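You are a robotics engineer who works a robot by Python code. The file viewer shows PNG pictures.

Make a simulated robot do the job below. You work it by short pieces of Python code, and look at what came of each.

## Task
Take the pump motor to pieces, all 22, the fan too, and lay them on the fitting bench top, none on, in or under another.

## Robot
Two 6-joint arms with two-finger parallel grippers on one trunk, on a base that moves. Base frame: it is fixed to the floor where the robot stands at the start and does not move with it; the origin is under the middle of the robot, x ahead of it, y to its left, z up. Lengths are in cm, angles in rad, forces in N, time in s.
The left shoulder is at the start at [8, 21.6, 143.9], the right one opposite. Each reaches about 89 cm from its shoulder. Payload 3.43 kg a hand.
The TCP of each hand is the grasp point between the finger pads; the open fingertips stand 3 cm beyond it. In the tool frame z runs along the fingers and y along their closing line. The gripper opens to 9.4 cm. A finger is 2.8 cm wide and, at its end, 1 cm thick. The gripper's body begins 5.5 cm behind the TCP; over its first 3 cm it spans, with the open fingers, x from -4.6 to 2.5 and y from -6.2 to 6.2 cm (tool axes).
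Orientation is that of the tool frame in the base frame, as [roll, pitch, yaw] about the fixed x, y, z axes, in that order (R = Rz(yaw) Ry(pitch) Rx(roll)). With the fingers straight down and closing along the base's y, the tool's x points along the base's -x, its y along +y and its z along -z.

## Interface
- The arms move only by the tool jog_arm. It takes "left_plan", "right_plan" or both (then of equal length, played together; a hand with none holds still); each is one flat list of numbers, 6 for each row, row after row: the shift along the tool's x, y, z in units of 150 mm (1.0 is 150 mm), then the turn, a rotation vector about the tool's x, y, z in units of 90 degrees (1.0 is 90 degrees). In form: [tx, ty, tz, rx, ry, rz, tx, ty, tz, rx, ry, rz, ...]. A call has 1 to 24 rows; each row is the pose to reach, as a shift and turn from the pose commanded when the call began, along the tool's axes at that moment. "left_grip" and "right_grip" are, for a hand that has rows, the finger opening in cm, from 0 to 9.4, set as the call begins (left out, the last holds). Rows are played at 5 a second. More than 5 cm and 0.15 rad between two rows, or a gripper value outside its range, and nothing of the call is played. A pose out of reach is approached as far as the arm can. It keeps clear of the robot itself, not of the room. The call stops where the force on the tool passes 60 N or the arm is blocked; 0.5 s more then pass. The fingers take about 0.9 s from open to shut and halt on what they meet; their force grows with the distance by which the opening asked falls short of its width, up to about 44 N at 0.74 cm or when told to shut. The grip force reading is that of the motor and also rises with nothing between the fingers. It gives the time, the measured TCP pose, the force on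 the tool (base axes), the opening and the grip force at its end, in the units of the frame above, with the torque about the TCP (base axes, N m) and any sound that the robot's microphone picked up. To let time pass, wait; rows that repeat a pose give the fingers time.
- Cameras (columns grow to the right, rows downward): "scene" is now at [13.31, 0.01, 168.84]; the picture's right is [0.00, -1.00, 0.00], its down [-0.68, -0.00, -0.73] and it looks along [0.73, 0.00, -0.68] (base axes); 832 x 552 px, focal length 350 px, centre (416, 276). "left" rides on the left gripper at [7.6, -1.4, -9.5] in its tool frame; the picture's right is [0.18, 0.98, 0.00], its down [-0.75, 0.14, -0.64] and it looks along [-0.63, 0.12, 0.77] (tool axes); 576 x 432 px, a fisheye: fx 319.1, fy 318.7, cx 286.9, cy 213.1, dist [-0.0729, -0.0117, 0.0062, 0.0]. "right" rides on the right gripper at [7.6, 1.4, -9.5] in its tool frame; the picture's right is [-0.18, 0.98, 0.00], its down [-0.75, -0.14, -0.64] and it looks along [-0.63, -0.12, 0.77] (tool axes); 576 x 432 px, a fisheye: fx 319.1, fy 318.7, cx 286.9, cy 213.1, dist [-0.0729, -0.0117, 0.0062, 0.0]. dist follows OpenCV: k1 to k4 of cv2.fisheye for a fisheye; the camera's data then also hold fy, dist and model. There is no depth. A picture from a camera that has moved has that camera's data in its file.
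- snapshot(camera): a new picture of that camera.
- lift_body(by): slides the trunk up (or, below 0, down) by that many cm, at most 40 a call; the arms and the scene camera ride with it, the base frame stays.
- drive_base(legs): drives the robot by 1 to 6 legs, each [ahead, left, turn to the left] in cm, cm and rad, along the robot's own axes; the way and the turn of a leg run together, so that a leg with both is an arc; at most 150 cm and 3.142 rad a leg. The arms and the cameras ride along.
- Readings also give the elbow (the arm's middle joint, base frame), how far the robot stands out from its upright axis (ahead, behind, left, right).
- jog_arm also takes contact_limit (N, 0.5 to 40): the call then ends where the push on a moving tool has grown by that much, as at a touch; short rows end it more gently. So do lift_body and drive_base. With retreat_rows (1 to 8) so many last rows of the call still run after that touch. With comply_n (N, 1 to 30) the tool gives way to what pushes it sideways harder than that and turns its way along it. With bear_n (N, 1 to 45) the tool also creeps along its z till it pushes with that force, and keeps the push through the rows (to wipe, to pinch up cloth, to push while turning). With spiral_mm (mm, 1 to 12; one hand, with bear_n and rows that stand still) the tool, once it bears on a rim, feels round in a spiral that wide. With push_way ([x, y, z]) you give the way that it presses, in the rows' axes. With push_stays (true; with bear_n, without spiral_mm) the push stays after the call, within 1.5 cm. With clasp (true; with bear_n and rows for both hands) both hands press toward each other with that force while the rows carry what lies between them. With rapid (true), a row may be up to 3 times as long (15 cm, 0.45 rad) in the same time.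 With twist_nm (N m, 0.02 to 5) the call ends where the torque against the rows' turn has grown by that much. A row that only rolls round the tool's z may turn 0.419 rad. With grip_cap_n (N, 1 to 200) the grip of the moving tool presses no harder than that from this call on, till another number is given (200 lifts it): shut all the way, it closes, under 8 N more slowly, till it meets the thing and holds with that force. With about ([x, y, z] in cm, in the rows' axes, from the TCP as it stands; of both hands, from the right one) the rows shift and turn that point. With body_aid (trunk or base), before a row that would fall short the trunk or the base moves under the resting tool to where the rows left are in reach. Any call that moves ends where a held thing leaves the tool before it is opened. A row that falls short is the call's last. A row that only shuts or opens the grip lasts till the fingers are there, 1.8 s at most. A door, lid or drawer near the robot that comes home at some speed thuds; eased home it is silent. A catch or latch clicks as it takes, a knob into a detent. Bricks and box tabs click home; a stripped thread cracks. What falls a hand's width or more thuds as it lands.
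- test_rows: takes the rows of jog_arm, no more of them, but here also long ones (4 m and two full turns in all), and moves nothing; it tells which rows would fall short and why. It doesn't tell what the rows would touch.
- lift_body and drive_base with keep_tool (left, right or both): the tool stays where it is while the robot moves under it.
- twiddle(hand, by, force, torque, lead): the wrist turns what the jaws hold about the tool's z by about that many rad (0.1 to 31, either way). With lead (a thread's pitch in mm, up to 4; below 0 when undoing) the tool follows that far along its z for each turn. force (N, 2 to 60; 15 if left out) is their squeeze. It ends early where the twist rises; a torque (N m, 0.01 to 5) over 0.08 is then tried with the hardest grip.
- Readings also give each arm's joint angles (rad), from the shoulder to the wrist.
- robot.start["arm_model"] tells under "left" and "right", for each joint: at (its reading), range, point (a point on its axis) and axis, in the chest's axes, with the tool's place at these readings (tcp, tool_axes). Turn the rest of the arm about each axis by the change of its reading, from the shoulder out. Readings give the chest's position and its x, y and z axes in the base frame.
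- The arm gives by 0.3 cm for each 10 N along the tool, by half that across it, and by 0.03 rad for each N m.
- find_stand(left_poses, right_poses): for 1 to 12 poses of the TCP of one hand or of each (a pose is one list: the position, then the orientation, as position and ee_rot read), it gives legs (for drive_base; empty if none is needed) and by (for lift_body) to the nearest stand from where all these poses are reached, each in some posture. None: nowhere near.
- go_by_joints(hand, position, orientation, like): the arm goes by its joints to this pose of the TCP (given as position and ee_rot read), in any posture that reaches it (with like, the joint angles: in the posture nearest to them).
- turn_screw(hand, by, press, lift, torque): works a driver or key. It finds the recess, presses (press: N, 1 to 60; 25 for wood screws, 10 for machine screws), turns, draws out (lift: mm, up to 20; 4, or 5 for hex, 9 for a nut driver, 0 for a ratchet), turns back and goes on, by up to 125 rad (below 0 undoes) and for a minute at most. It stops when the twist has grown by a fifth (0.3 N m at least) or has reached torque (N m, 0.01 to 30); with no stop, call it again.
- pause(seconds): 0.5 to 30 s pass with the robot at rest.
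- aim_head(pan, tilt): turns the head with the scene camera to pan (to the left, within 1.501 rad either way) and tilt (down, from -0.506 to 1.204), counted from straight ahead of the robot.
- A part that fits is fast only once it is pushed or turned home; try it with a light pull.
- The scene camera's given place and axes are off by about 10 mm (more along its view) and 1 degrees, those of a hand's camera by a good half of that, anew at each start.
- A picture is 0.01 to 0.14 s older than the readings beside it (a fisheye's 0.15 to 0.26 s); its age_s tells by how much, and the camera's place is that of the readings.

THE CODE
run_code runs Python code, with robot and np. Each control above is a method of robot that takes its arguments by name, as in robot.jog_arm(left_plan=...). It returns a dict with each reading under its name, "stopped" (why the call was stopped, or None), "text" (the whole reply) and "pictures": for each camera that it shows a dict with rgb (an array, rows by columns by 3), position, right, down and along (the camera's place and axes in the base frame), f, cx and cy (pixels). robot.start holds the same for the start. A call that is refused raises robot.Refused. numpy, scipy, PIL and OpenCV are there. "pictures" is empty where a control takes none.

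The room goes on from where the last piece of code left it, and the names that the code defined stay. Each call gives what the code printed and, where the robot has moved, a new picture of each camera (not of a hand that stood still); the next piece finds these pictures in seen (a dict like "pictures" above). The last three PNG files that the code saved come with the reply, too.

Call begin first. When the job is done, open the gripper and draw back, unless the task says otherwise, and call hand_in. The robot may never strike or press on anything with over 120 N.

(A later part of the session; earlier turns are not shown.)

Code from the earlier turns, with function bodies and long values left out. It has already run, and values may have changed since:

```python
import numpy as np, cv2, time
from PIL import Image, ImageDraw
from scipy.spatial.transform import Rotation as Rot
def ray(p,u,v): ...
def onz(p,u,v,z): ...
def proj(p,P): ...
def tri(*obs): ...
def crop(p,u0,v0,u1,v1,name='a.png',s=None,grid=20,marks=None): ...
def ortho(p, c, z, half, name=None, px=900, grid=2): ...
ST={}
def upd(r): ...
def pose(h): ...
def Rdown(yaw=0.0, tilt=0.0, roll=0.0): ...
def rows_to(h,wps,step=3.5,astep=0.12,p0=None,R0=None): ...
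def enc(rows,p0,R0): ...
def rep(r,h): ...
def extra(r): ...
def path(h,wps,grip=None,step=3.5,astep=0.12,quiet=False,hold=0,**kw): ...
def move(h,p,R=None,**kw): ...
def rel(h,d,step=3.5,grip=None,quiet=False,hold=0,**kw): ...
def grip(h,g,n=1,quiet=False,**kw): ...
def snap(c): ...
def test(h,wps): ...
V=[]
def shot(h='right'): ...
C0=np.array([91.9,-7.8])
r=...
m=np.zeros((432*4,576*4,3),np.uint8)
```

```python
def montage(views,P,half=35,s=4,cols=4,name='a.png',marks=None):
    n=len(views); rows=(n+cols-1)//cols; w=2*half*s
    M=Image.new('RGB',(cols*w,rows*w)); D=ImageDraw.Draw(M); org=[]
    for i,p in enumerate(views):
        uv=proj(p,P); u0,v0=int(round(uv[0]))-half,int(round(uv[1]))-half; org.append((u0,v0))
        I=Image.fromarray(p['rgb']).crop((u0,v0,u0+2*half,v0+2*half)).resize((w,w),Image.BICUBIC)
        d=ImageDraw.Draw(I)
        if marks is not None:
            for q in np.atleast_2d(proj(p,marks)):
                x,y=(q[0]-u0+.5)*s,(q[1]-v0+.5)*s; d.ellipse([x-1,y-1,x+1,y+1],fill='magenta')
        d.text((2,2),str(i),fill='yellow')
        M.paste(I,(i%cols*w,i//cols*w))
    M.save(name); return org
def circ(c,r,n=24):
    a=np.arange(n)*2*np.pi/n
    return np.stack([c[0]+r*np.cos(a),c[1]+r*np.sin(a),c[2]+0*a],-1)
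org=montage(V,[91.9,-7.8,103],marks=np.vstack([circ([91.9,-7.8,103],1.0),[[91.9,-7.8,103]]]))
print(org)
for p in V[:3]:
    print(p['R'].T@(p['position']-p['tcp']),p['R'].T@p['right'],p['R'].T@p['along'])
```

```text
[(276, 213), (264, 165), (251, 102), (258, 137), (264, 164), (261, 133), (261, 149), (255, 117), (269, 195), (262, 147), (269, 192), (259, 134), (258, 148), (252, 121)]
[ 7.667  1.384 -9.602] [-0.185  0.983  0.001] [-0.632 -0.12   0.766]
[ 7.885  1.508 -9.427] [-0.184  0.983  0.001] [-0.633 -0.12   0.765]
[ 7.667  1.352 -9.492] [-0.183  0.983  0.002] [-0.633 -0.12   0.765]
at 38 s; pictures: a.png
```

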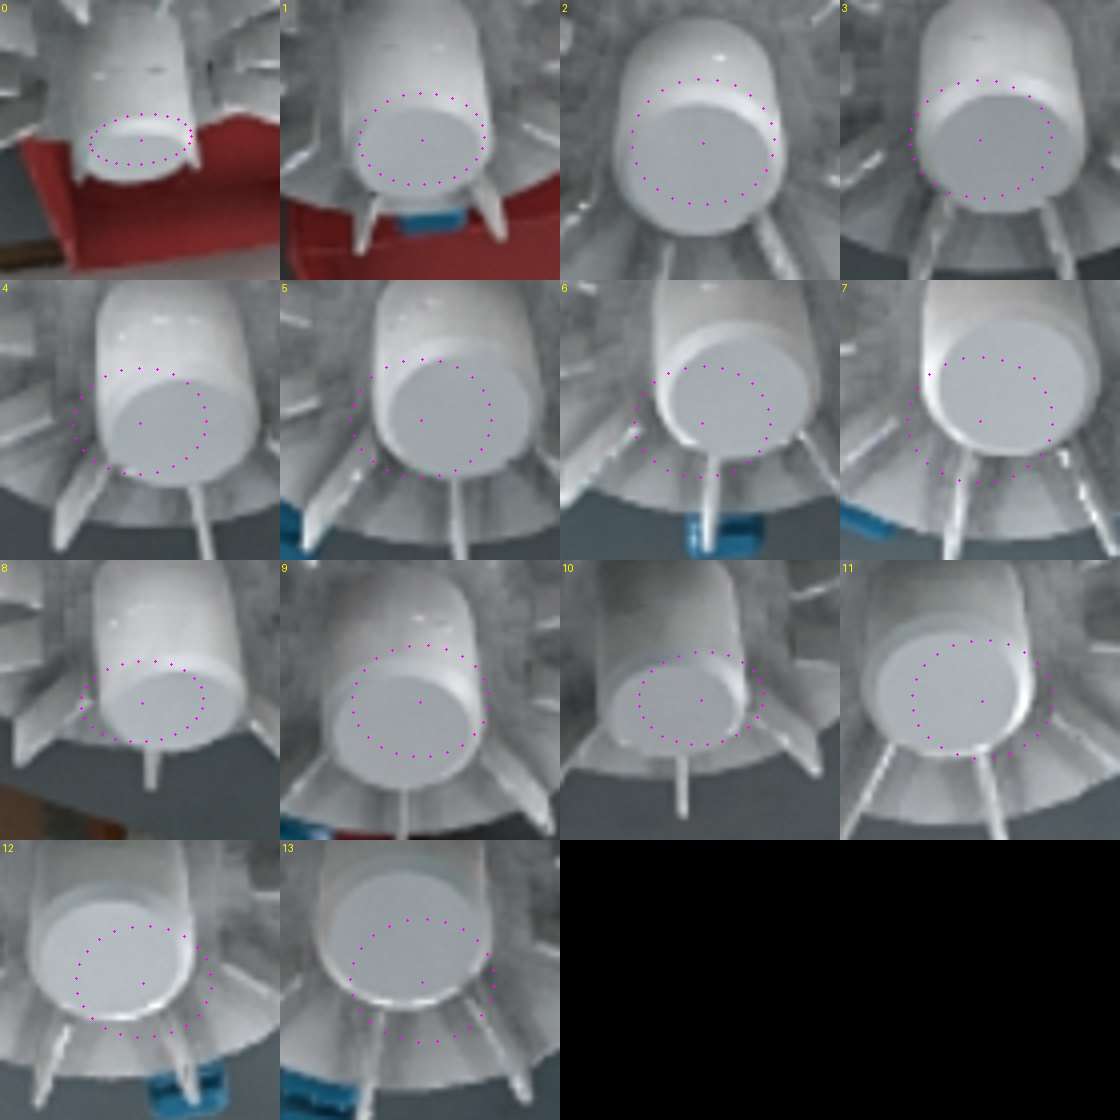

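```python
from scipy.optimize import least_squares
mc=[(138,160),(417,154),(699,168),(1003,152),(177,432),(458,419),(739,398),(1015,386),(174,712),(404,731),(673,712),(947,693),(111,959),(406,935)]
hub=[(org[i][0]+(x-i%4*280)/4-.5,org[i][1]+(y-i//4*280)/4-.5) for i,(x,y) in enumerate(mc)]
off=np.array([p['R'].T@(p['position']-p['tcp']) for p in V]); print(off.mean(0),off.std(0))
def corr(p,c):
    q=dict(p); M=np.stack([p['right'],p['down'],p['along']],1)
    q['position']=np.array(p['position'])+M@c[:3]; M=M@Rot.from_rotvec(c[3:6]).as_matrix()
    q['right'],q['down'],q['along']=M.T; return q
def usetcp(p):
    q=dict(p); q['position']=p['tcp']+p['R']@off.mean(0); return q
for VV in (V,[usetcp(p) for p in V]):
    def f(x):
        return np.concatenate([proj(corr(p,x[3:]),x[:3])-np.array(h) for p,h in zip(VV,hub)]+[x[3:6]/0.4,x[6:9]/0.008])
    s=least_squares(f,[91.9,-7.8,103,0,0,0,0,0,0]); print(s.x,np.sqrt((s.fun[:-6]**2).mean())); print(s.fun[:-6].reshape(-1,2).T)
```

```text
[ 7.637  1.424 -9.464] [0.098 0.09  0.091]
[ 92.46   -7.881 103.167  -0.082   0.282   0.204   0.004   0.002   0.001] 1.113442724506089
[[ 0.488  1.047  0.902 -0.6   -0.911  1.665  0.849 -1.053 -1.426  0.198 -0.003 -0.536  0.35  -0.86 ]
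 [-1.519  1.565 -0.416  2.268  0.285 -1.121  1.219 -1.1    0.938 -2.299 -0.988 -0.485  0.013  1.437]]
[ 92.538  -7.83  103.3    -0.099   0.324   0.112   0.001   0.005  -0.003] 1.0960954457760947
[[ 0.076  2.186  0.388 -2.468  0.914  1.637  2.111 -1.332 -1.479 -2.013  0.292 -0.367  0.469 -0.202]
 [-0.122 -1.268  0.441 -0.836  0.048 -0.86  -0.353  0.813  0.77  -0.138  0.203  0.584 -0.309  1.005]]
at 38 s; pictures: none, as the robot has not moved
```

```python
NOM={'right':np.array([7.6,1.4,-9.5]),'left':np.array([7.6,-1.4,-9.5])}
def avg(p,h='right'):
    q=dict(p); q['position']=0.5*(np.array(p['position'])+p['tcp']+p['R']@NOM[h]); return q
VA=[avg(p) for p in V]
gm=np.full((432,576),255,np.uint8)
cv2.fillPoly(gm,[np.array([(70,432),(72,300),(125,200),(165,152),(190,155),(207,205),(188,298),(420,262),(388,180),(386,118),(420,118),(460,155),(528,245),(548,432)])],0)
yy,xx=np.mgrid[:432,:576]; gm[np.hypot(xx-287,yy-213)>315]=0
sift=cv2.SIFT_create(contrastThreshold=0.015)
KP=[sift.detectAndCompute(cv2.cvtColor(p['rgb'],cv2.COLOR_RGB2GRAY),gm) for p in VA]
bf=cv2.BFMatcher(); pairs=[]
for i in range(len(V)):
    for j in range(i+1,len(V)):
        for a,b in bf.knnMatch(KP[i][1],KP[j][1],k=2):
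            if a.distance<0.7*b.distance:
                u=KP[i][0][a.queryIdx].pt; v=KP[j][0][a.trainIdx].pt
                X,e=tri((VA[i],*u),(VA[j],*v))
                e=max(np.linalg.norm(proj(VA[i],X)-u),np.linalg.norm(proj(VA[j],X)-v))
                if e<5 and (X-VA[i]['position'])@VA[i]['along']>5: pairs.append((i,j,u,v))
print(len(pairs))
I=np.array([p[0] for p in pairs]);J=np.array([p[1] for p in pairs])
def camray(p,u):
    o,d=ray(p,*u); return np.stack([p['right'],p['down'],p['along']])@d
dI=np.array([camray(VA[i],u) for i,j,u,v in pairs]); dJ=np.array([camray(VA[j],v) for i,j,u,v in pairs])
def f(x):
    c=x[3:9]; d=x[9:].reshape(-1,6)
    W=[corr(p,c+dd) for p,dd in zip(VA,d)]
    M=np.array([np.stack([q['right'],q['down'],q['along']],1) for q in W]); O=np.array([q['position'] for q in W])
    a=np.einsum('nij,nj->ni',M[I],dI); b=np.einsum('nij,nj->ni',M[J],dJ); t=O[J]-O[I]; t/=np.linalg.norm(t,axis=1)[:,None]
    e=np.einsum('ni,ni->n',np.cross(t,a),b)/np.sqrt((np.cross(t,a)**2).sum(1)+(np.cross(t,b)**2).sum(1))*319/0.4
    e=np.sign(e)*np.sqrt(2*np.log1p(e**2/2))
    return np.concatenate([e]+[(proj(q,x[:3])-np.array(h))/0.4 for q,h in zip(W,hub)]+[c[:3]/0.4,c[3:]/0.008,(d[:,:3]/0.05).ravel(),(d[:,3:]/0.002).ravel()])
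s=least_squares(f,np.r_[92.5,-7.85,103.2,-.09,.3,.15,np.zeros(3+6*len(V))],x_scale=np.r_[[.1]*3,[.1,.1,.1,.004,.004,.004]*(len(V)+1)])
print(s.x[:3],s.x[3:6],s.x[6:9]*1000,np.median(abs(s.fun[:len(pairs)])))
print(np.sqrt(np.diag(np.linalg.inv(s.jac.T@s.jac)))[:9])
d=s.x[9:].reshape(-1,6); print(d.std(0))
CAL={'right':s.x[3:9].copy(),'left':np.zeros(6)}
W=[corr(p,CAL['right']+dd) for p,dd in zip(VA,d)]
HUB=s.x[:3].copy()
crop(W[8],160,20,440,300,'a.png'); crop(W[10],160,20,440,300,'b.png')
```

```text
931
[ 92.503  -7.846 103.169] [-0.216  0.212  0.319] [ 2.137 11.171  3.619] 0.7067650065515232
[0.021 0.02  0.261 0.042 0.179 0.283 0.001 0.002 0.003]
[0.038 0.026 0.049 0.001 0.001 0.002]
at 38 s; pictures: a.png, b.png
```

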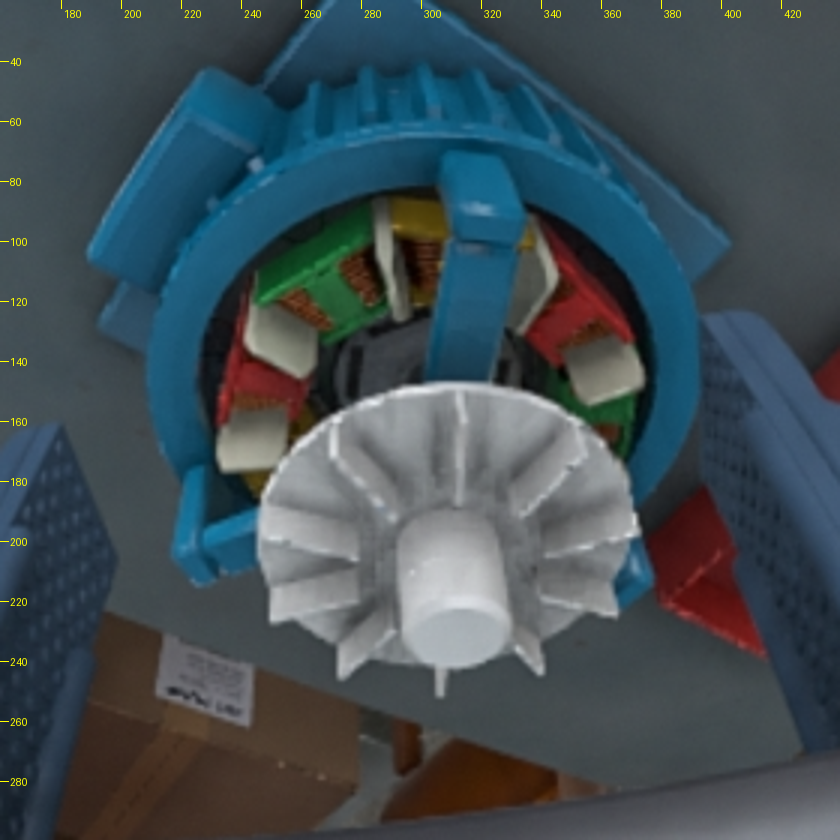

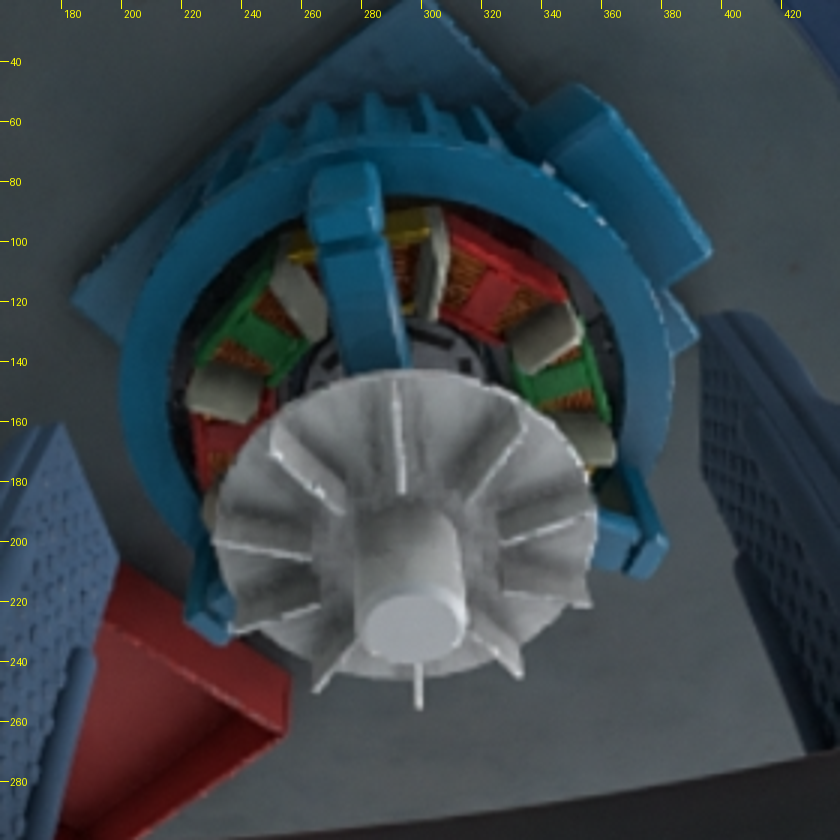

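```python
C=HUB[:2].copy()
def fitcirc(obs,x0):
    def f(x):
        o=[]
        for p,u,v in obs:
            X=onz(p,u,v,x[1]); o.append(np.hypot(*(X[:2]-C))-x[0])
        return o
    s=least_squares(f,x0); return s.x,np.round(s.fun,2)
def cp(p,u0,v0,s,pts): return [(p,u0+x/s-.5,v0+y/s-.5) for x,y in pts]
print('disc',fitcirc(cp(W[8],160,20,3,[(450,381),(257,540),(300,440),(600,440),(410,664)])+cp(W[10],160,20,3,[(400,369),(598,520),(214,535),(450,676)]),[4,99]))
print('blade tips',fitcirc(cp(W[8],160,20,3,[(441,696),(339,679),(543,675),(271,622),(617,615),(638,520),(461,420)])+cp(W[10],160,20,3,[(419,708),(522,677),(315,692),(591,604),(272,449),(521,428)]),[4,100]))
print('ring out top',fitcirc(cp(W[8],160,20,3,[(400,128),(300,157),(147,380),(699,360),(600,170)])+cp(W[10],160,20,3,[(420,142),(520,167),(120,390),(673,370),(200,220)]),[7,94]))
print('ring in top',fitcirc(cp(W[8],160,20,3,[(400,188),(300,225),(197,380),(655,380),(600,255)])+cp(W[10],160,20,3,[(420,194),(520,225),(167,400),(625,400),(230,265)]),[6,94]))
print('plate corner',tri((W[8],160+732/3,20+243/3),(W[5],*proj(W[5],[99,1,86]))))
crop(W[0],190,30,400,290,'a.png',s=4)
crop(W[4],160,0,440,260,'b.png',s=4)
```

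```text
disc (array([  4.554, 100.182]), array([ 0.07, -0.1 , -0.01, -0.04, -0.03,  0.03, -0.01, -0.01,  0.1 ]))
blade tips (array([  4.447, 101.349]), array([-0.05, -0.  ,  0.05, -0.05, -0.  ,  0.05,  0.02,  0.02,  0.01,  0.  , -0.01, -0.02, -0.02]))
ring out top (array([ 8.131, 93.872]), array([ 0.06, -0.01, -0.03, -0.03,  0.19, -0.06, -0.08,  0.03,  0.06, -0.12]))
ring in top (array([ 6.617, 94.239]), array([ 0.04, -0.06, -0.03,  0.01, -0.11,  0.1 ,  0.04,  0.06, -0.01, -0.04]))
plate corner (array([98.128,  1.172, 89.851]), array([0.114, 0.114]))
at 38 s; pictures: a.png, b.png
```

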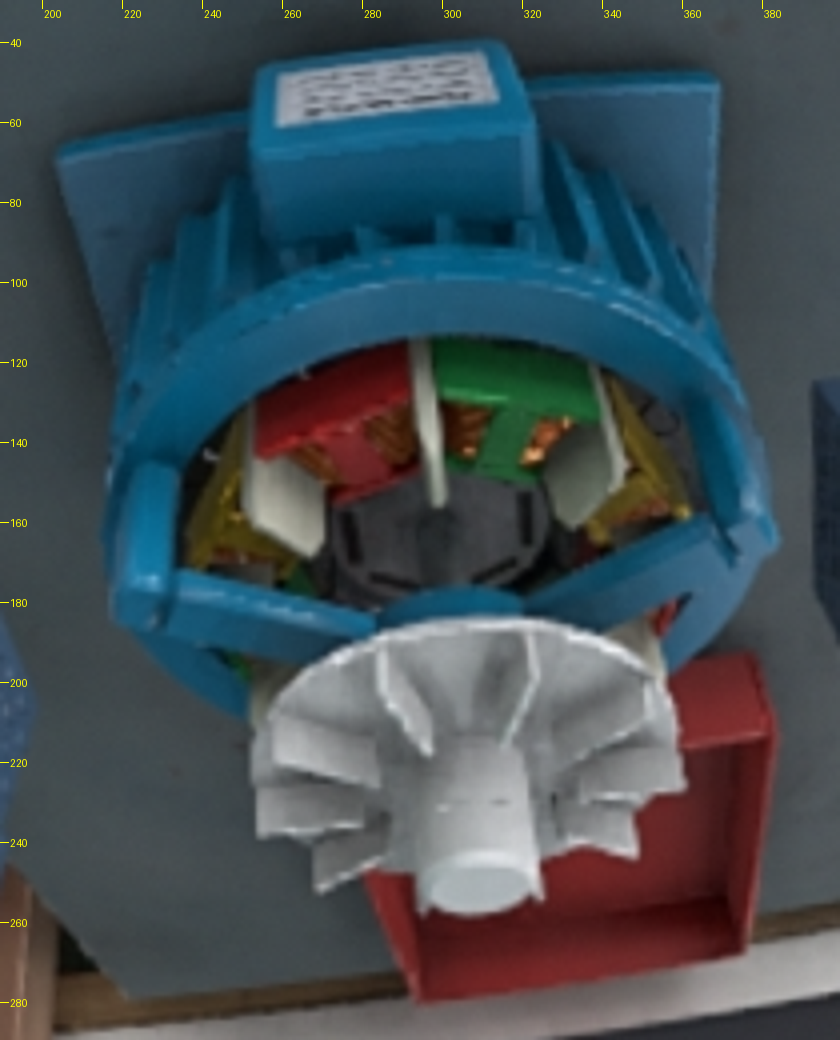

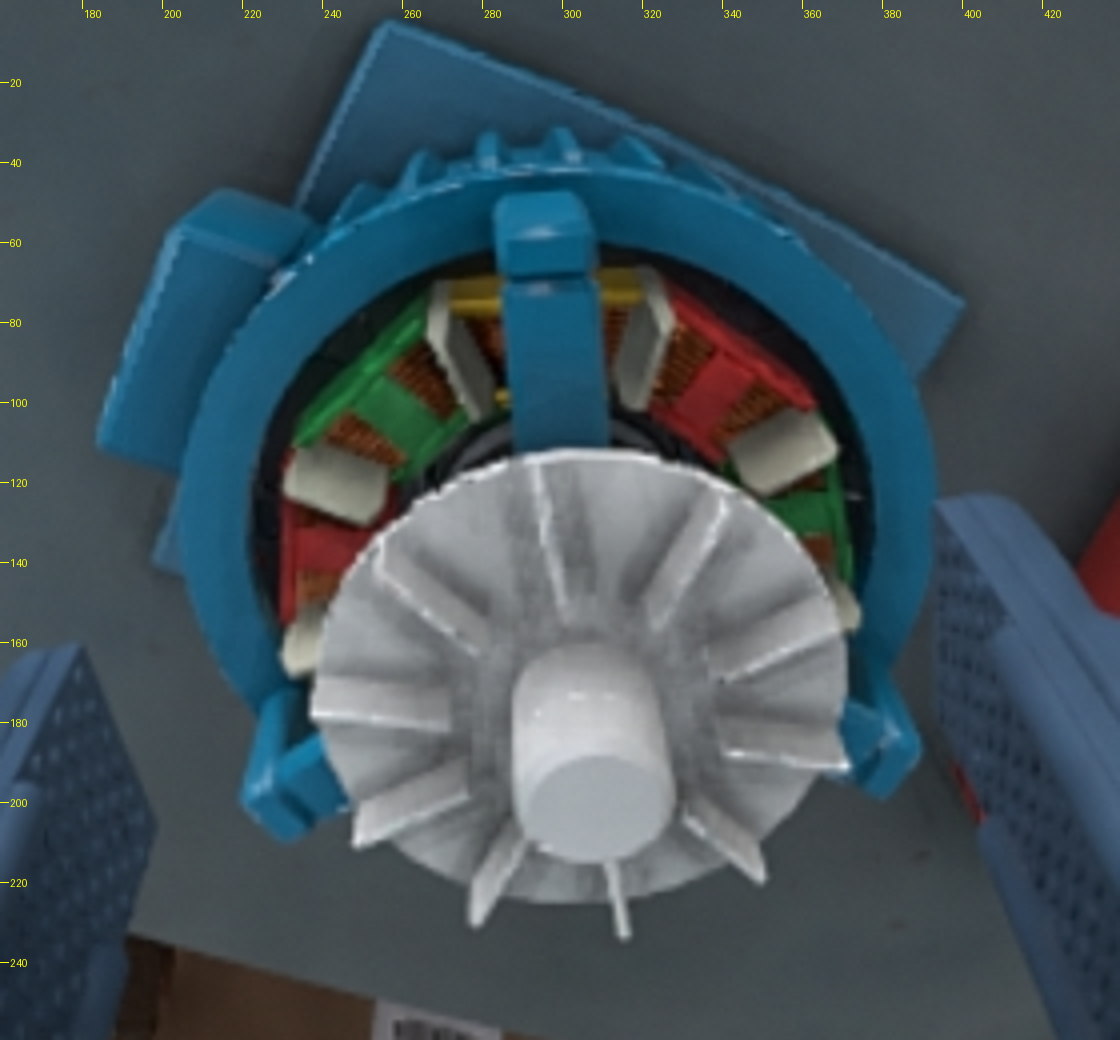

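```python
def shot(h='right'):
    r=robot.snapshot(camera=h); p=dict(r['pictures'][h]); p['tcp'],p['R']=pose(h)
    q=corr(avg(p,h),CAL[h]); q['raw']=p; return q
r=move('right',[92.5,-7.85,108],Rdown(0.12),grip=0,astep=0.14,hold=1)
S_closed=shot(); 
t,R=pose('right')
crop(S_closed,200,60,380,280,'a.png',marks=proj(S_closed,[t+R@np.array(a) for a in [(0,0,3),(1.4,0,3),(-1.4,0,3),(0,0,0),(1.4,0,0),(1.4,1,3),(1.4,-1,3)]]))
r=rel('right',[0,0,-2.6],step=0.12,contact_limit=2)
print(r['text'])
r=rel('right',[0,0,2])
```

```text
right p [ 92.45  -7.77 107.99] rot [-3.139  0.002 -3.023] F [0.5, -0.6, 0.2] T [-0.01, -0.01, -0.01] gap 0.01 gf 33.0 stop None t 42.4
    right joints allow a turn about the tool's z of: [2.967, -2.793]
right p [ 92.42  -7.8  106.  ] rot [-3.14   0.002 -3.02 ] F [0.3, -0.9, 0.4] T [-0.03, 0.01, 0.01] gap 0.01 gf 32.6 stop stopped in row 19 (right hand): the force on the tool changed by as much as was asked; the commanded pose now lies on the row's line, as far along as the tool got t 46.7
    right joints allow a turn about the tool's z of: [2.967, -2.793] | stopped in row 19 (right hand): the force on the tool changed by as much as was asked; the commanded pose now lies on the row's line, as far along as the tool got
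t: 46.7
left_position: [79.04, 42.79, 121.06]
left_ee_rot: [3.135, 0.804, -3.027]
left_contact_force: [-0.1, -0.2, 0.5]
left_ft_torque: [-0.05, -0.03, -0.01]
left_finger_gap: 9.41
left_grip_force: 0.0
left_joint angles: [0.084, 0.033, 0.0, 2.36, 0.058, -1.588, -0.063]
left_elbow: [40.56, 36.05, 114.81]
right_position: [92.42, -7.8, 106.0]
right_ee_rot: [-3.14, 0.002, -3.02]
right_contact_force: [0.3, -0.9, 0.4]
right_ft_torque: [-0.03, 0.01, 0.01]
right_finger_gap: 0.01
right_grip_force: 32.6
right_joint angles: [0.119, 0.478, 0.0, 1.407, -0.002, -1.881, -0.12]
right_elbow: [60.92, -7.79, 120.1]
right joints allow a turn about the tool's z of: [2.967, -2.793]
trunk travel left (down, up): [-83.9, 0.1]
robot x, y, heading: [30.92, 12.67, 0.119]
stands out: [63.6, 37.5, 34.9, 34.9]
chest position: [30.61, 12.6, 150.77]
chest axes: [[0.9927, 0.1205, -0.0002], [-0.1205, 0.9927, 0.0], [0.0002, 0.0, 1.0]]
head pan, tilt: [-0.002, 0.902]
stopped in row 19 (right hand): the force on the tool changed by as much as was asked; the commanded pose now lies on the row's line, as far along as the tool got
right p [ 92.4   -7.78 107.91] rot [-3.14   0.003 -3.02 ] F [0.4, 0.5, -0.7] T [-0.01, 0.02, 0.03] gap 0.01 gf 33.1 stop None t 47.3
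    right joints allow a turn about the tool's z of: [2.967, -2.793]
at 47 s; pictures: scene, right, a.png
```

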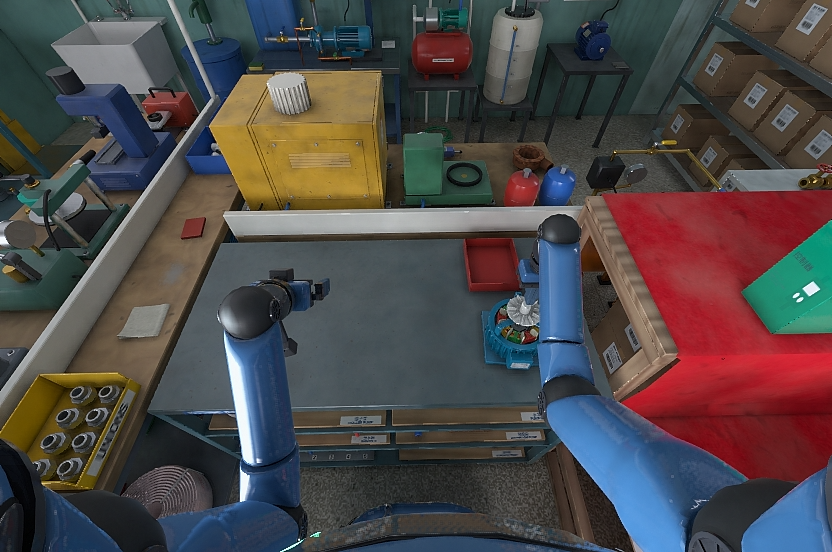

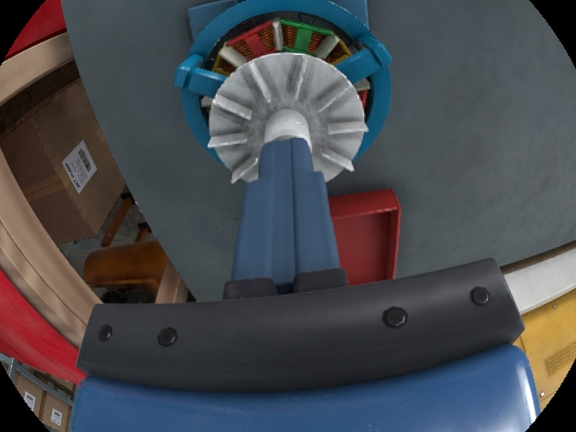

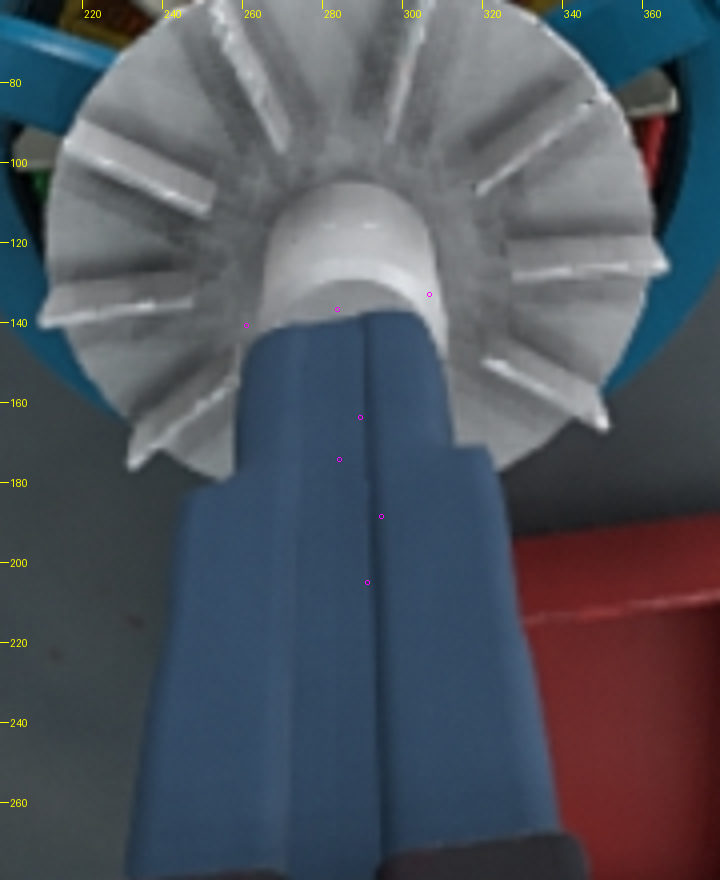

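```python
r=path('right',[([88,14,108],Rdown(0.12)),([88,14,93],Rdown(0.12))])
print(tri((W[4],160+390/4-.5,20/4-.5),(W[0],190+717/4-.5,30+76/4-.5)))
r=rel('right',[0,0,-7],step=0.3,contact_limit=3)
print(r['text'])
ZB=pose('right')[0][2]-3
r=rel('right',[0,0,6])
sc=seen['scene']
for uv in [(148,411),(612,403),(555,238),(221,243)]: print(onz(sc,*uv,ZB))
print(ZB)
```

```text
right p [88.21 14.01 93.4 ] rot [ 3.137 -0.004 -3.019] F [0.5, 0.2, 0.4] T [-0.04, 0.02, -0.02] gap 0.01 gf 33.3 stop None t 50.3
    right joints allow a turn about the tool's z of: [2.618, -3.316]
(array([83.732,  0.229, 85.502]), array([0.057, 0.057]))
right p [88.17 14.14 88.08] rot [ 3.137 -0.004 -3.019] F [0.0, -0.8, 0.5] T [-0.03, 0.0, 0.01] gap 0.01 gf 32.3 stop stopped in row 20 (right hand): the force on the tool changed by as much as was asked; the commanded pose now lies on the row's line, as far along as the tool got t 54.8
    right joints allow a turn about the tool's z of: [2.618, -3.316] | stopped in row 20 (right hand): the force on the tool changed by as much as was asked; the commanded pose now lies on the row's line, as far along as the tool got
t: 54.8
left_position: [79.04, 42.8, 121.06]
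left_ee_rot: [3.135, 0.804, -3.027]
left_contact_force: [0.5, 0.1, 0.2]
left_ft_torque: [-0.05, 0.01, 0.0]
left_finger_gap: 9.41
left_grip_force: 0.1
left_joint angles: [0.084, 0.033, 0.0, 2.36, 0.058, -1.588, -0.063]
left_elbow: [40.56, 36.05, 114.81]
right_position: [88.17, 14.14, 88.08]
right_ee_rot: [3.137, -0.004, -3.019]
right_contact_force: [0.0, -0.8, 0.5]
right_ft_torque: [-0.03, 0.0, 0.01]
right_finger_gap: 0.01
right_grip_force: 32.3
right_joint angles: [-0.312, 0.588, 0.0, 0.642, 0.005, -1.234, 0.309]
right_elbow: [62.04, 1.88, 122.95]
right joints allow a turn about the tool's z of: [2.618, -3.316]
trunk travel left (down, up): [-83.9, 0.1]
robot x, y, heading: [30.92, 12.68, 0.119]
stands out: [62.2, 37.5, 34.9, 34.9]
chest position: [30.62, 12.61, 150.77]
chest axes: [[0.9927, 0.1206, -0.0002], [-0.1206, 0.9927, 0.0], [0.0002, 0.0001, 1.0]]
head pan, tilt: [-0.002, 0.902]
stopped in row 20 (right hand): the force on the tool changed by as much as was asked; the commanded pose now lies on the row's line, as far along as the tool got
right p [88.05 14.03 93.85] rot [ 3.137 -0.004 -3.019] F [-0.3, -0.3, -1.4] T [-0.01, -0.02, 0.02] gap 0.01 gf 33.6 stop None t 55.7
    right joints allow a turn about the tool's z of: [2.618, -3.316]
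[62.186 83.571 85.08 ]
[ 77.949 -31.458  85.08 ]
[135.532 -24.471  85.08 ]
[119.1    92.109  85.08 ]
85.08
at 56 s; pictures: scene, right
```

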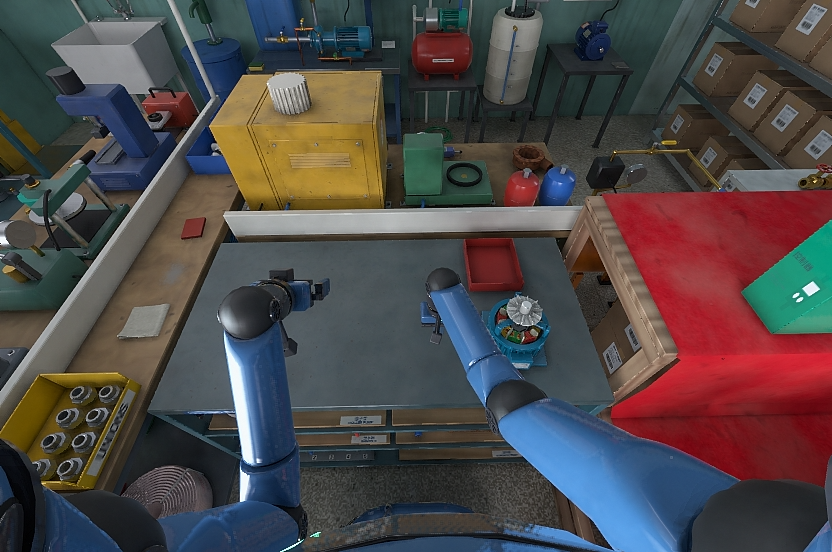

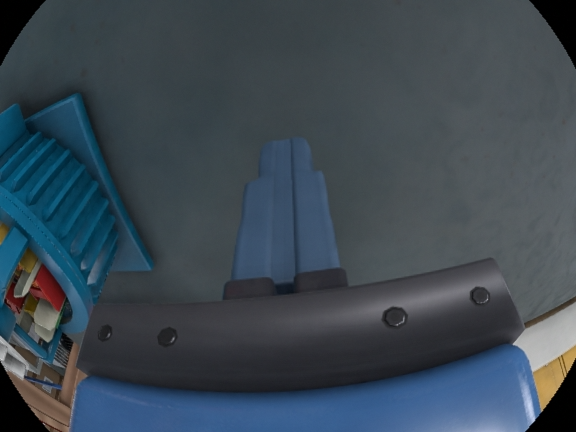

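```python
ZB=85.05
HD=0.128; BO=np.array([73.6,0.]); BU=np.array([np.cos(HD),np.sin(HD)]); BV=np.array([-np.sin(HD),np.cos(HD)])
def bench(u,v,z): return np.r_[BO+u*BU+v*BV,z]
def tobench(p): q=np.array(p[:2])-BO; return np.array([q@BU,q@BV])
r=path('right',[([88,14,108],Rdown(0.12)),([92.5,-7.85,108],Rdown(0.12))],grip=4.5,hold=1)
r=move('right',[92.5,-7.85,104.5],Rdown(0.12),step=0.6,contact_limit=5)
crop(shot(),170,30,410,270,'a.png')
r=grip('right',0,grip_cap_n=25)
r=rel('right',[0,0,1.0],step=0.25,contact_limit=10,hold=2)
```

```text
right p [ 92.3   -8.03 108.07] rot [ 3.14  -0.004 -3.027] F [0.4, -0.4, 0.3] T [0.0, 0.01, -0.03] gap 4.48 gf 0.2 stop None t 58.8
    right joints allow a turn about the tool's z of: [2.967, -2.793]
right p [ 92.5   -7.76 104.6 ] rot [ 3.141  0.008 -3.018] F [0.2, 0.5, -0.3] T [0.02, -0.01, 0.02] gap 4.48 gf 0.0 stop None t 60.5
    right joints allow a turn about the tool's z of: [2.967, -2.793]
right p [ 92.48  -7.8  104.55] rot [ 3.141  0.008 -3.018] F [1.9, -1.8, 0.3] T [0.04, -0.02, -0.01] gap 2.29 gf 21.6 stop None t 62.2
    right joints allow a turn about the tool's z of: [2.967, -2.793]
right p [ 92.65  -7.69 104.85] rot [-3.137  0.007 -3.018] F [-0.3, -2.2, 1.0] T [-0.06, 0.03, -0.02] gap 2.29 gf 21.9 stop stopped in row 4 (right hand): the force on the tool changed by as much as was asked; the commanded pose now lies on the row's line, as far along as the tool got t 63.5
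    right joints allow a turn about the tool's z of: [2.967, -2.793] | heard: pop | stopped in row 4 (right hand): the force on the tool changed by as much as was asked; the commanded pose now lies on the row's line, as far along as the tool got
at 63 s; pictures: scene, right, a.png
```

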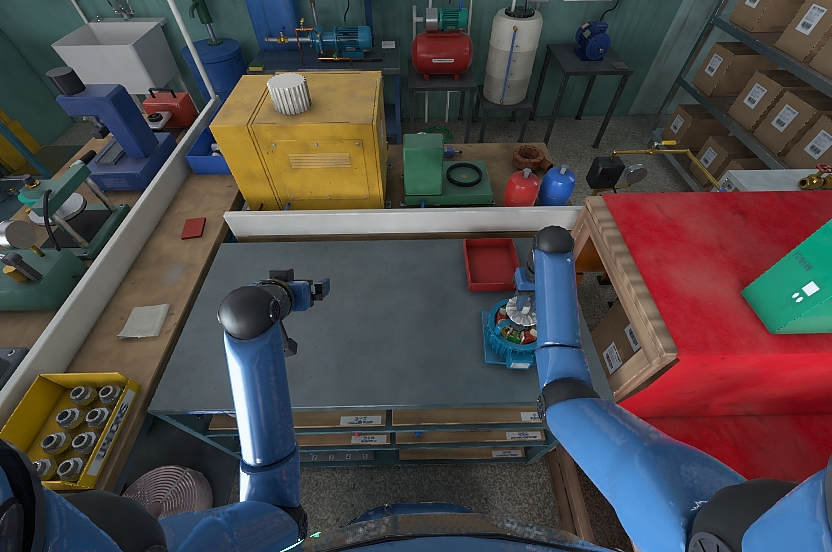

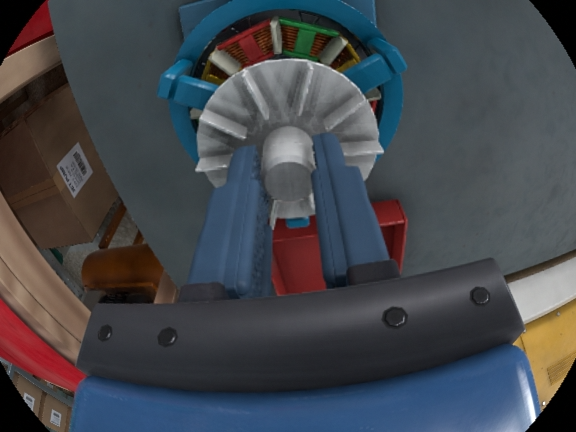

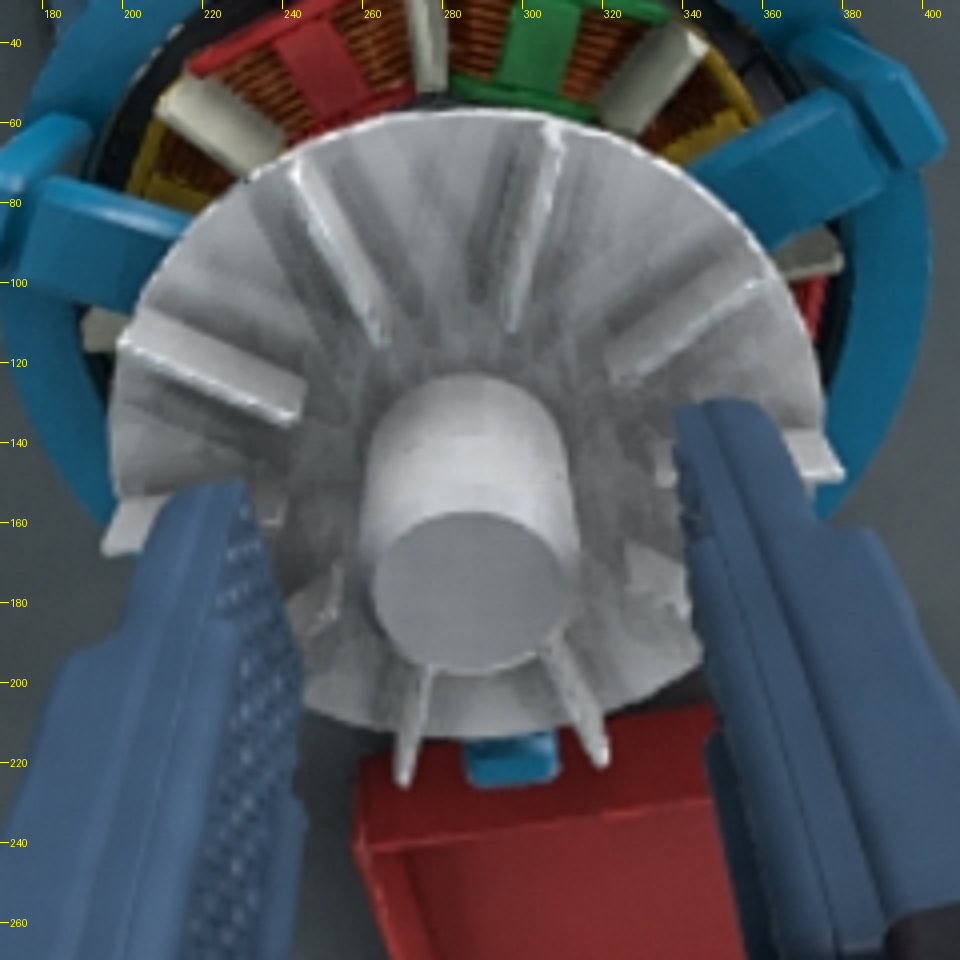

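```python
r=rel('right',[0,0,4.5],step=0.4,contact_limit=8,hold=2)
crop(shot(),150,0,430,270,'a.png')
```

```text
right p [ 92.67  -7.73 109.22] rot [-3.14   0.007 -3.018] F [0.9, -0.2, -0.7] T [-0.03, 0.01, -0.01] gap 2.29 gf 21.3 stop None t 66.5
    right joints allow a turn about the tool's z of: [2.967, -2.793]
at 66 s; pictures: scene, right, a.png
```

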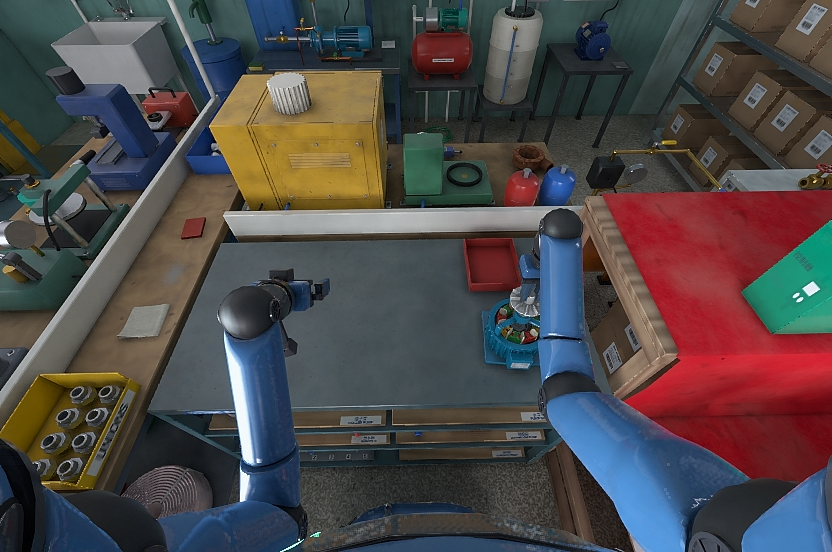

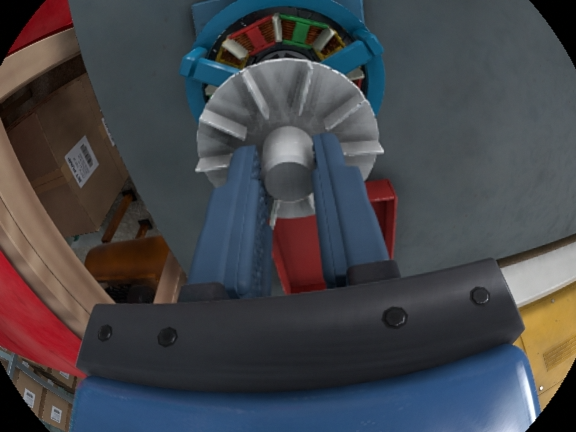

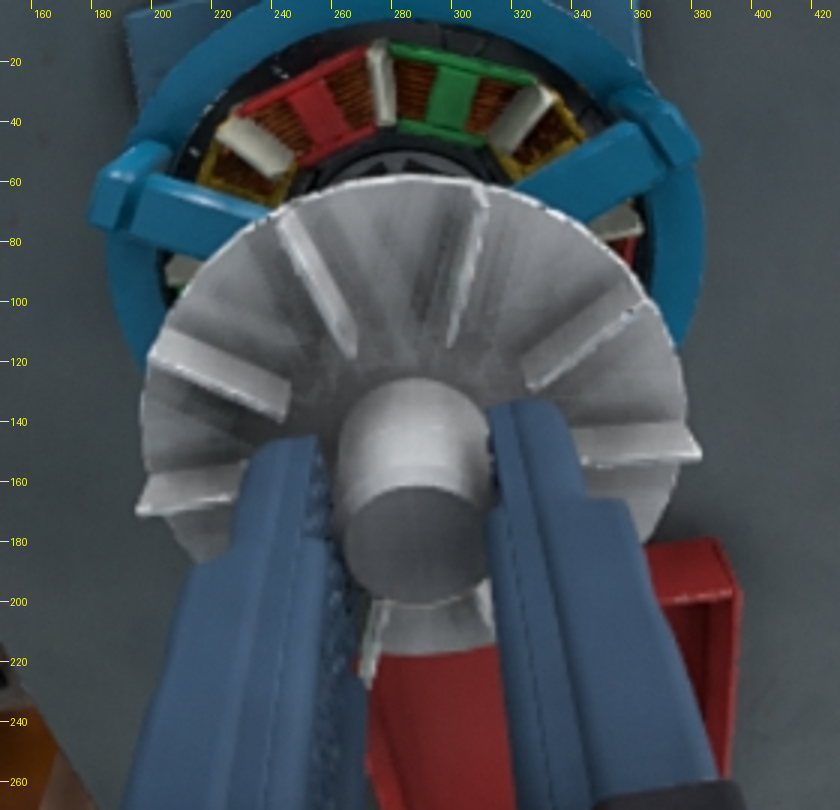

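```python
r=rel('right',[0,0,1],step=0.5,contact_limit=6)
r=rel('right',[-1,6,0],step=0.5,contact_limit=6)
r=move('right',[90,10,108],Rdown(0.12))
def shoulder(h):
    ax=np.array(ST['chest axes']); return np.array(ST['chest position'])+8*ax[0]+(21.6 if h=='left' else -21.6)*ax[1]
a=0.12+0.55
r=move('left',shoulder('left')+[52*np.cos(a),52*np.sin(a),-12],Rdown(a,1.35))
def goto_base(u,v,hd=0.125,**kw):
    x,y,h=ST['robot x, y, heading']; d=bench(u,v,0)[:2]-[x,y]
    r=upd(robot.drive_base(legs=[[float(d@[np.cos(h),np.sin(h)]),float(d@[-np.sin(h),np.cos(h)]),float(hd-h)]],**kw))
    print('base',ST['robot x, y, heading'],tobench(ST['robot x, y, heading']),r['stopped'],extra(r)); return r
r=goto_base(-38,36)
print(pose('right')[0],shoulder('right'),tobench(shoulder('right')))
```

```text
right p [ 92.66  -7.6  110.1 ] rot [-3.139  0.004 -3.019] F [0.2, 0.0, -0.3] T [-0.03, -0.02, -0.01] gap 2.29 gf 22.0 stop None t 67.2
    right joints allow a turn about the tool's z of: [2.967, -2.793]
right p [ 91.59  -1.48 110.11] rot [-3.139  0.004 -3.019] F [-0.7, -0.1, -1.0] T [-0.02, 0.0, -0.01] gap 2.29 gf 21.6 stop None t 70.2
    right joints allow a turn about the tool's z of: [2.967, -2.967]
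right p [ 90.19   9.78 108.07] rot [-3.139  0.004 -3.019] F [0.0, -0.5, -0.5] T [0.0, 0.0, 0.01] gap 2.29 gf 21.3 stop None t 71.6
    right joints allow a turn about the tool's z of: [2.793, -3.142]
left p [ 77.23  67.15 138.74] rot [-3.14   1.353 -2.472] F [-0.6, -0.5, -0.6] T [-0.02, -0.04, 0.0] gap 9.41 gf 0.0 stop None t 74.0
    left joints allow a turn about the tool's z of: [2.967, -2.967]
base [30.59, 30.93, 0.132] [-38.71   36.167] None 
[ 90.36  28.57 108.02] [ 41.579  10.783 150.681] [-30.382  14.783]
at 76 s; pictures: scene, right, left
```

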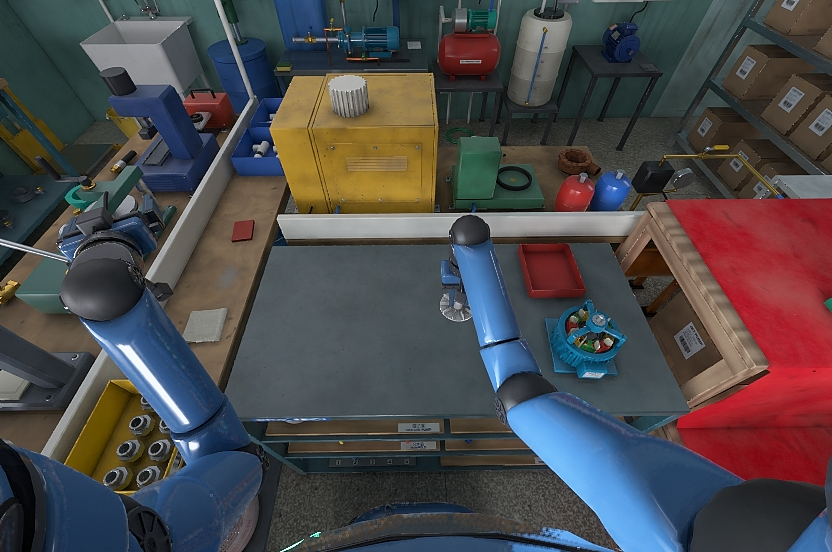

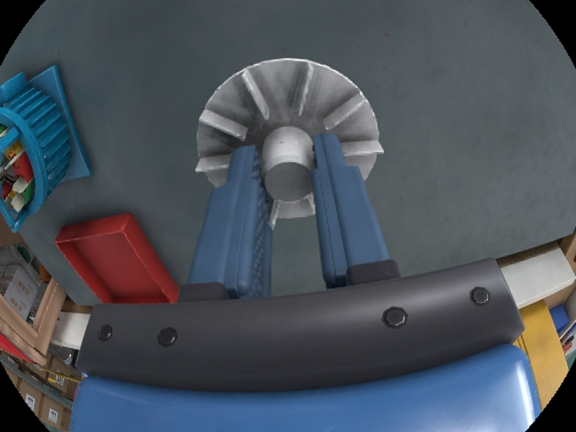

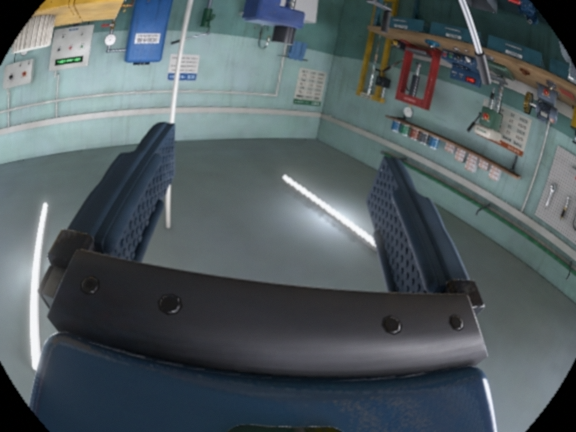

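```python
print(tri((seen['scene'],65,258),(seen['left'],487,80)))
a=0.12+0.25
r=move('left',shoulder('left')+[48*np.cos(a),48*np.sin(a),-12],Rdown(a,1.35))
r=goto_base(-33.5,36)
def trunk_to(z,**kw):
    r=upd(robot.lift_body(by=float(z-ST['chest position'][2]),**kw)); print('trunk',ST['chest position'],r['stopped'],extra(r)); return r
pf=bench(33,35,0)
r=move('right',[pf[0]-6,pf[1]-1,110],Rdown(0.4))
r=trunk_to(136)
r=move('right',[pf[0],pf[1],94],Rdown(0.4))
```

```text
(array([ 73.15 ,  94.54 , 130.891]), array([0.048, 0.048]))
left p [ 80.66  70.65 138.6 ] rot [ 3.118  1.353 -2.792] F [-0.2, 0.4, -0.4] T [0.0, 0.01, 0.03] gap 9.41 gf 0.1 stop None t 77.8
    left joints allow a turn about the tool's z of: [2.967, -2.967]
base [36.04, 31.14, 0.123] [-33.278  35.68 ] None 
right p [ 95.49  37.69 110.2 ] rot [ 3.14   0.008 -2.742] F [-0.5, -0.8, -0.9] T [0.06, -0.01, 0.0] gap 2.29 gf 21.7 stop None t 80.7
    right joints allow a turn about the tool's z of: [2.793, -2.967]
trunk [36.17, 31.43, 136.21] None 
right p [101.87  39.05  93.95] rot [-3.14  -0.003 -2.737] F [0.8, -0.1, 0.1] T [0.01, 0.0, 0.0] gap 2.29 gf 21.7 stop None t 84.1
    right joints allow a turn about the tool's z of: [2.793, -2.967]
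at 84 s; pictures: scene, right, left
```

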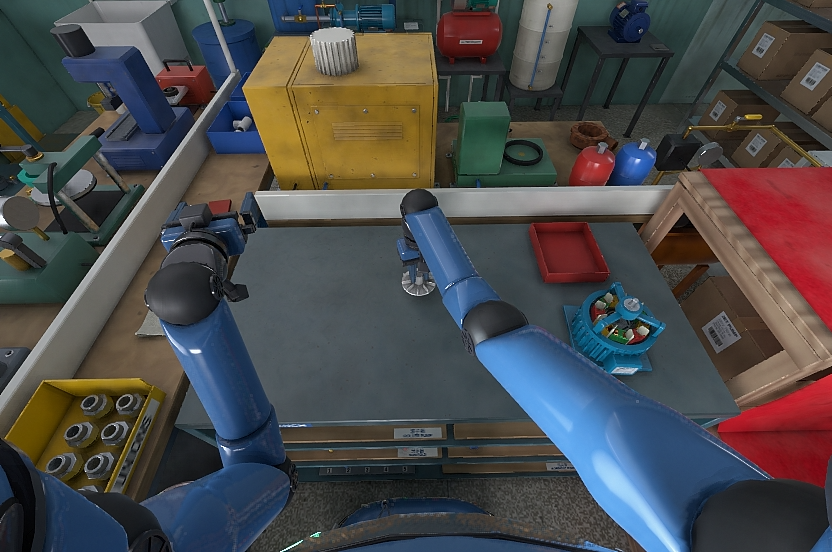

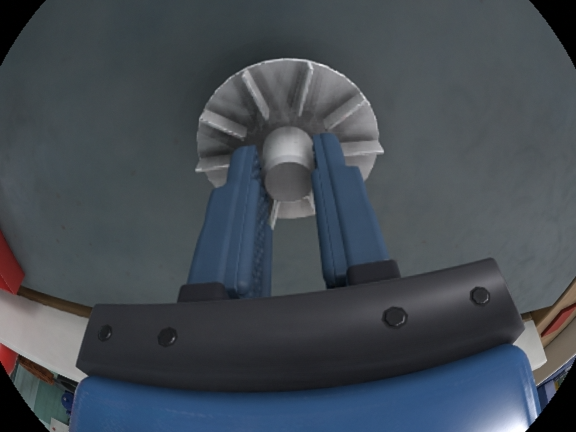

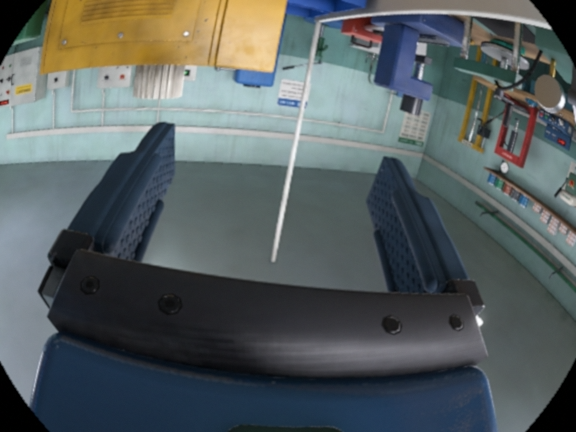

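```python
r=rel('right',[0,0,-5.5],step=0.25,contact_limit=3)
```

```text
right p [101.86  39.    89.82] rot [-3.14  -0.001 -2.737] F [0.5, 0.6, 1.6] T [0.07, -0.08, -0.02] gap 2.29 gf 22.3 stop stopped in row 19 (right hand): the force on the tool changed by as much as was asked; the commanded pose now lies on the row's line, as far along as the tool got t 88.4
    right joints allow a turn about the tool's z of: [2.793, -2.967] | stopped in row 19 (right hand): the force on the tool changed by as much as was asked; the commanded pose now lies on the row's line, as far along as the tool got
at 88 s; pictures: scene, right
```

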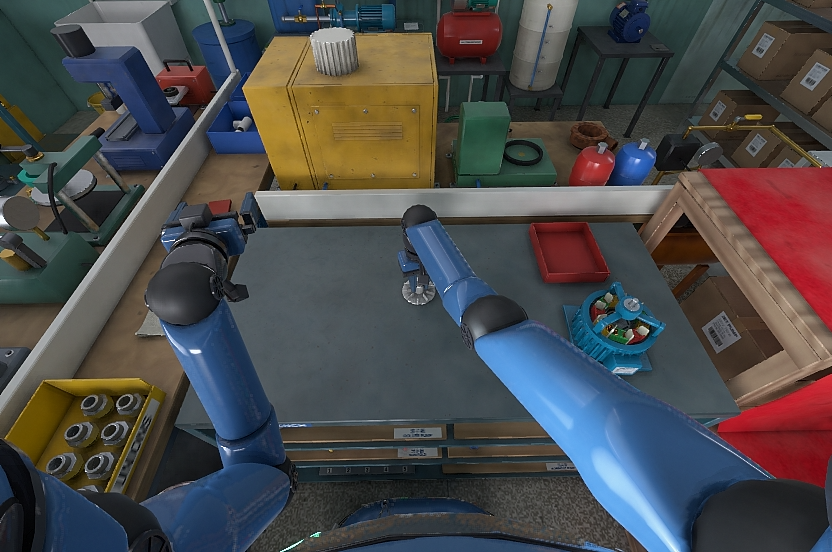

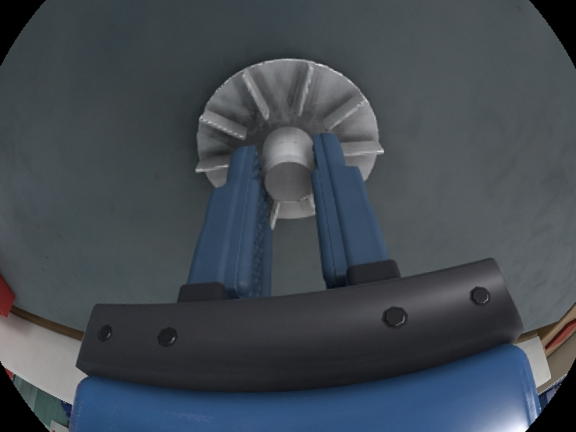

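```python
r=grip('right',4.5,quiet=True)
r=rel('right',[0,0,7])
crop(shot(),150,0,430,270,'b.png')
r=trunk_to(150.7)
r=goto_base(-39.5,36)
print(np.linalg.norm(shoulder('right')[:2]-C))
V2=[]
for yaw,back,z,tilt in [(0.9,5,108,0),(-0.3,1,108,0),(-1.5,5,108,0)]:
    xy=C-back*np.array([np.cos(yaw),np.sin(yaw)])
    r=move('right',[*xy,z],Rdown(yaw,tilt),hold=2,quiet=True,astep=0.14,grip=9.4)
    V2.append(shot())
crop(V2[0],160,20,440,300,'a.png',s=3);crop(V2[1],150,0,430,260,'c.png',s=3)
```

```text
right p [101.84  38.95  96.85] rot [-3.141  0.    -2.738] F [0.0, 0.0, 0.0] T [0.04, 0.01, -0.03] gap 4.48 gf 0.1 stop None t 90.2
    right joints allow a turn about the tool's z of: [2.793, -2.967]
trunk [36.19, 31.5, 150.83] None 
base [30.31, 30.96, 0.13] [-38.984  36.233] None 
55.8931906547628
at 103 s; pictures: scene, right, left, b.png, a.png, c.png
```

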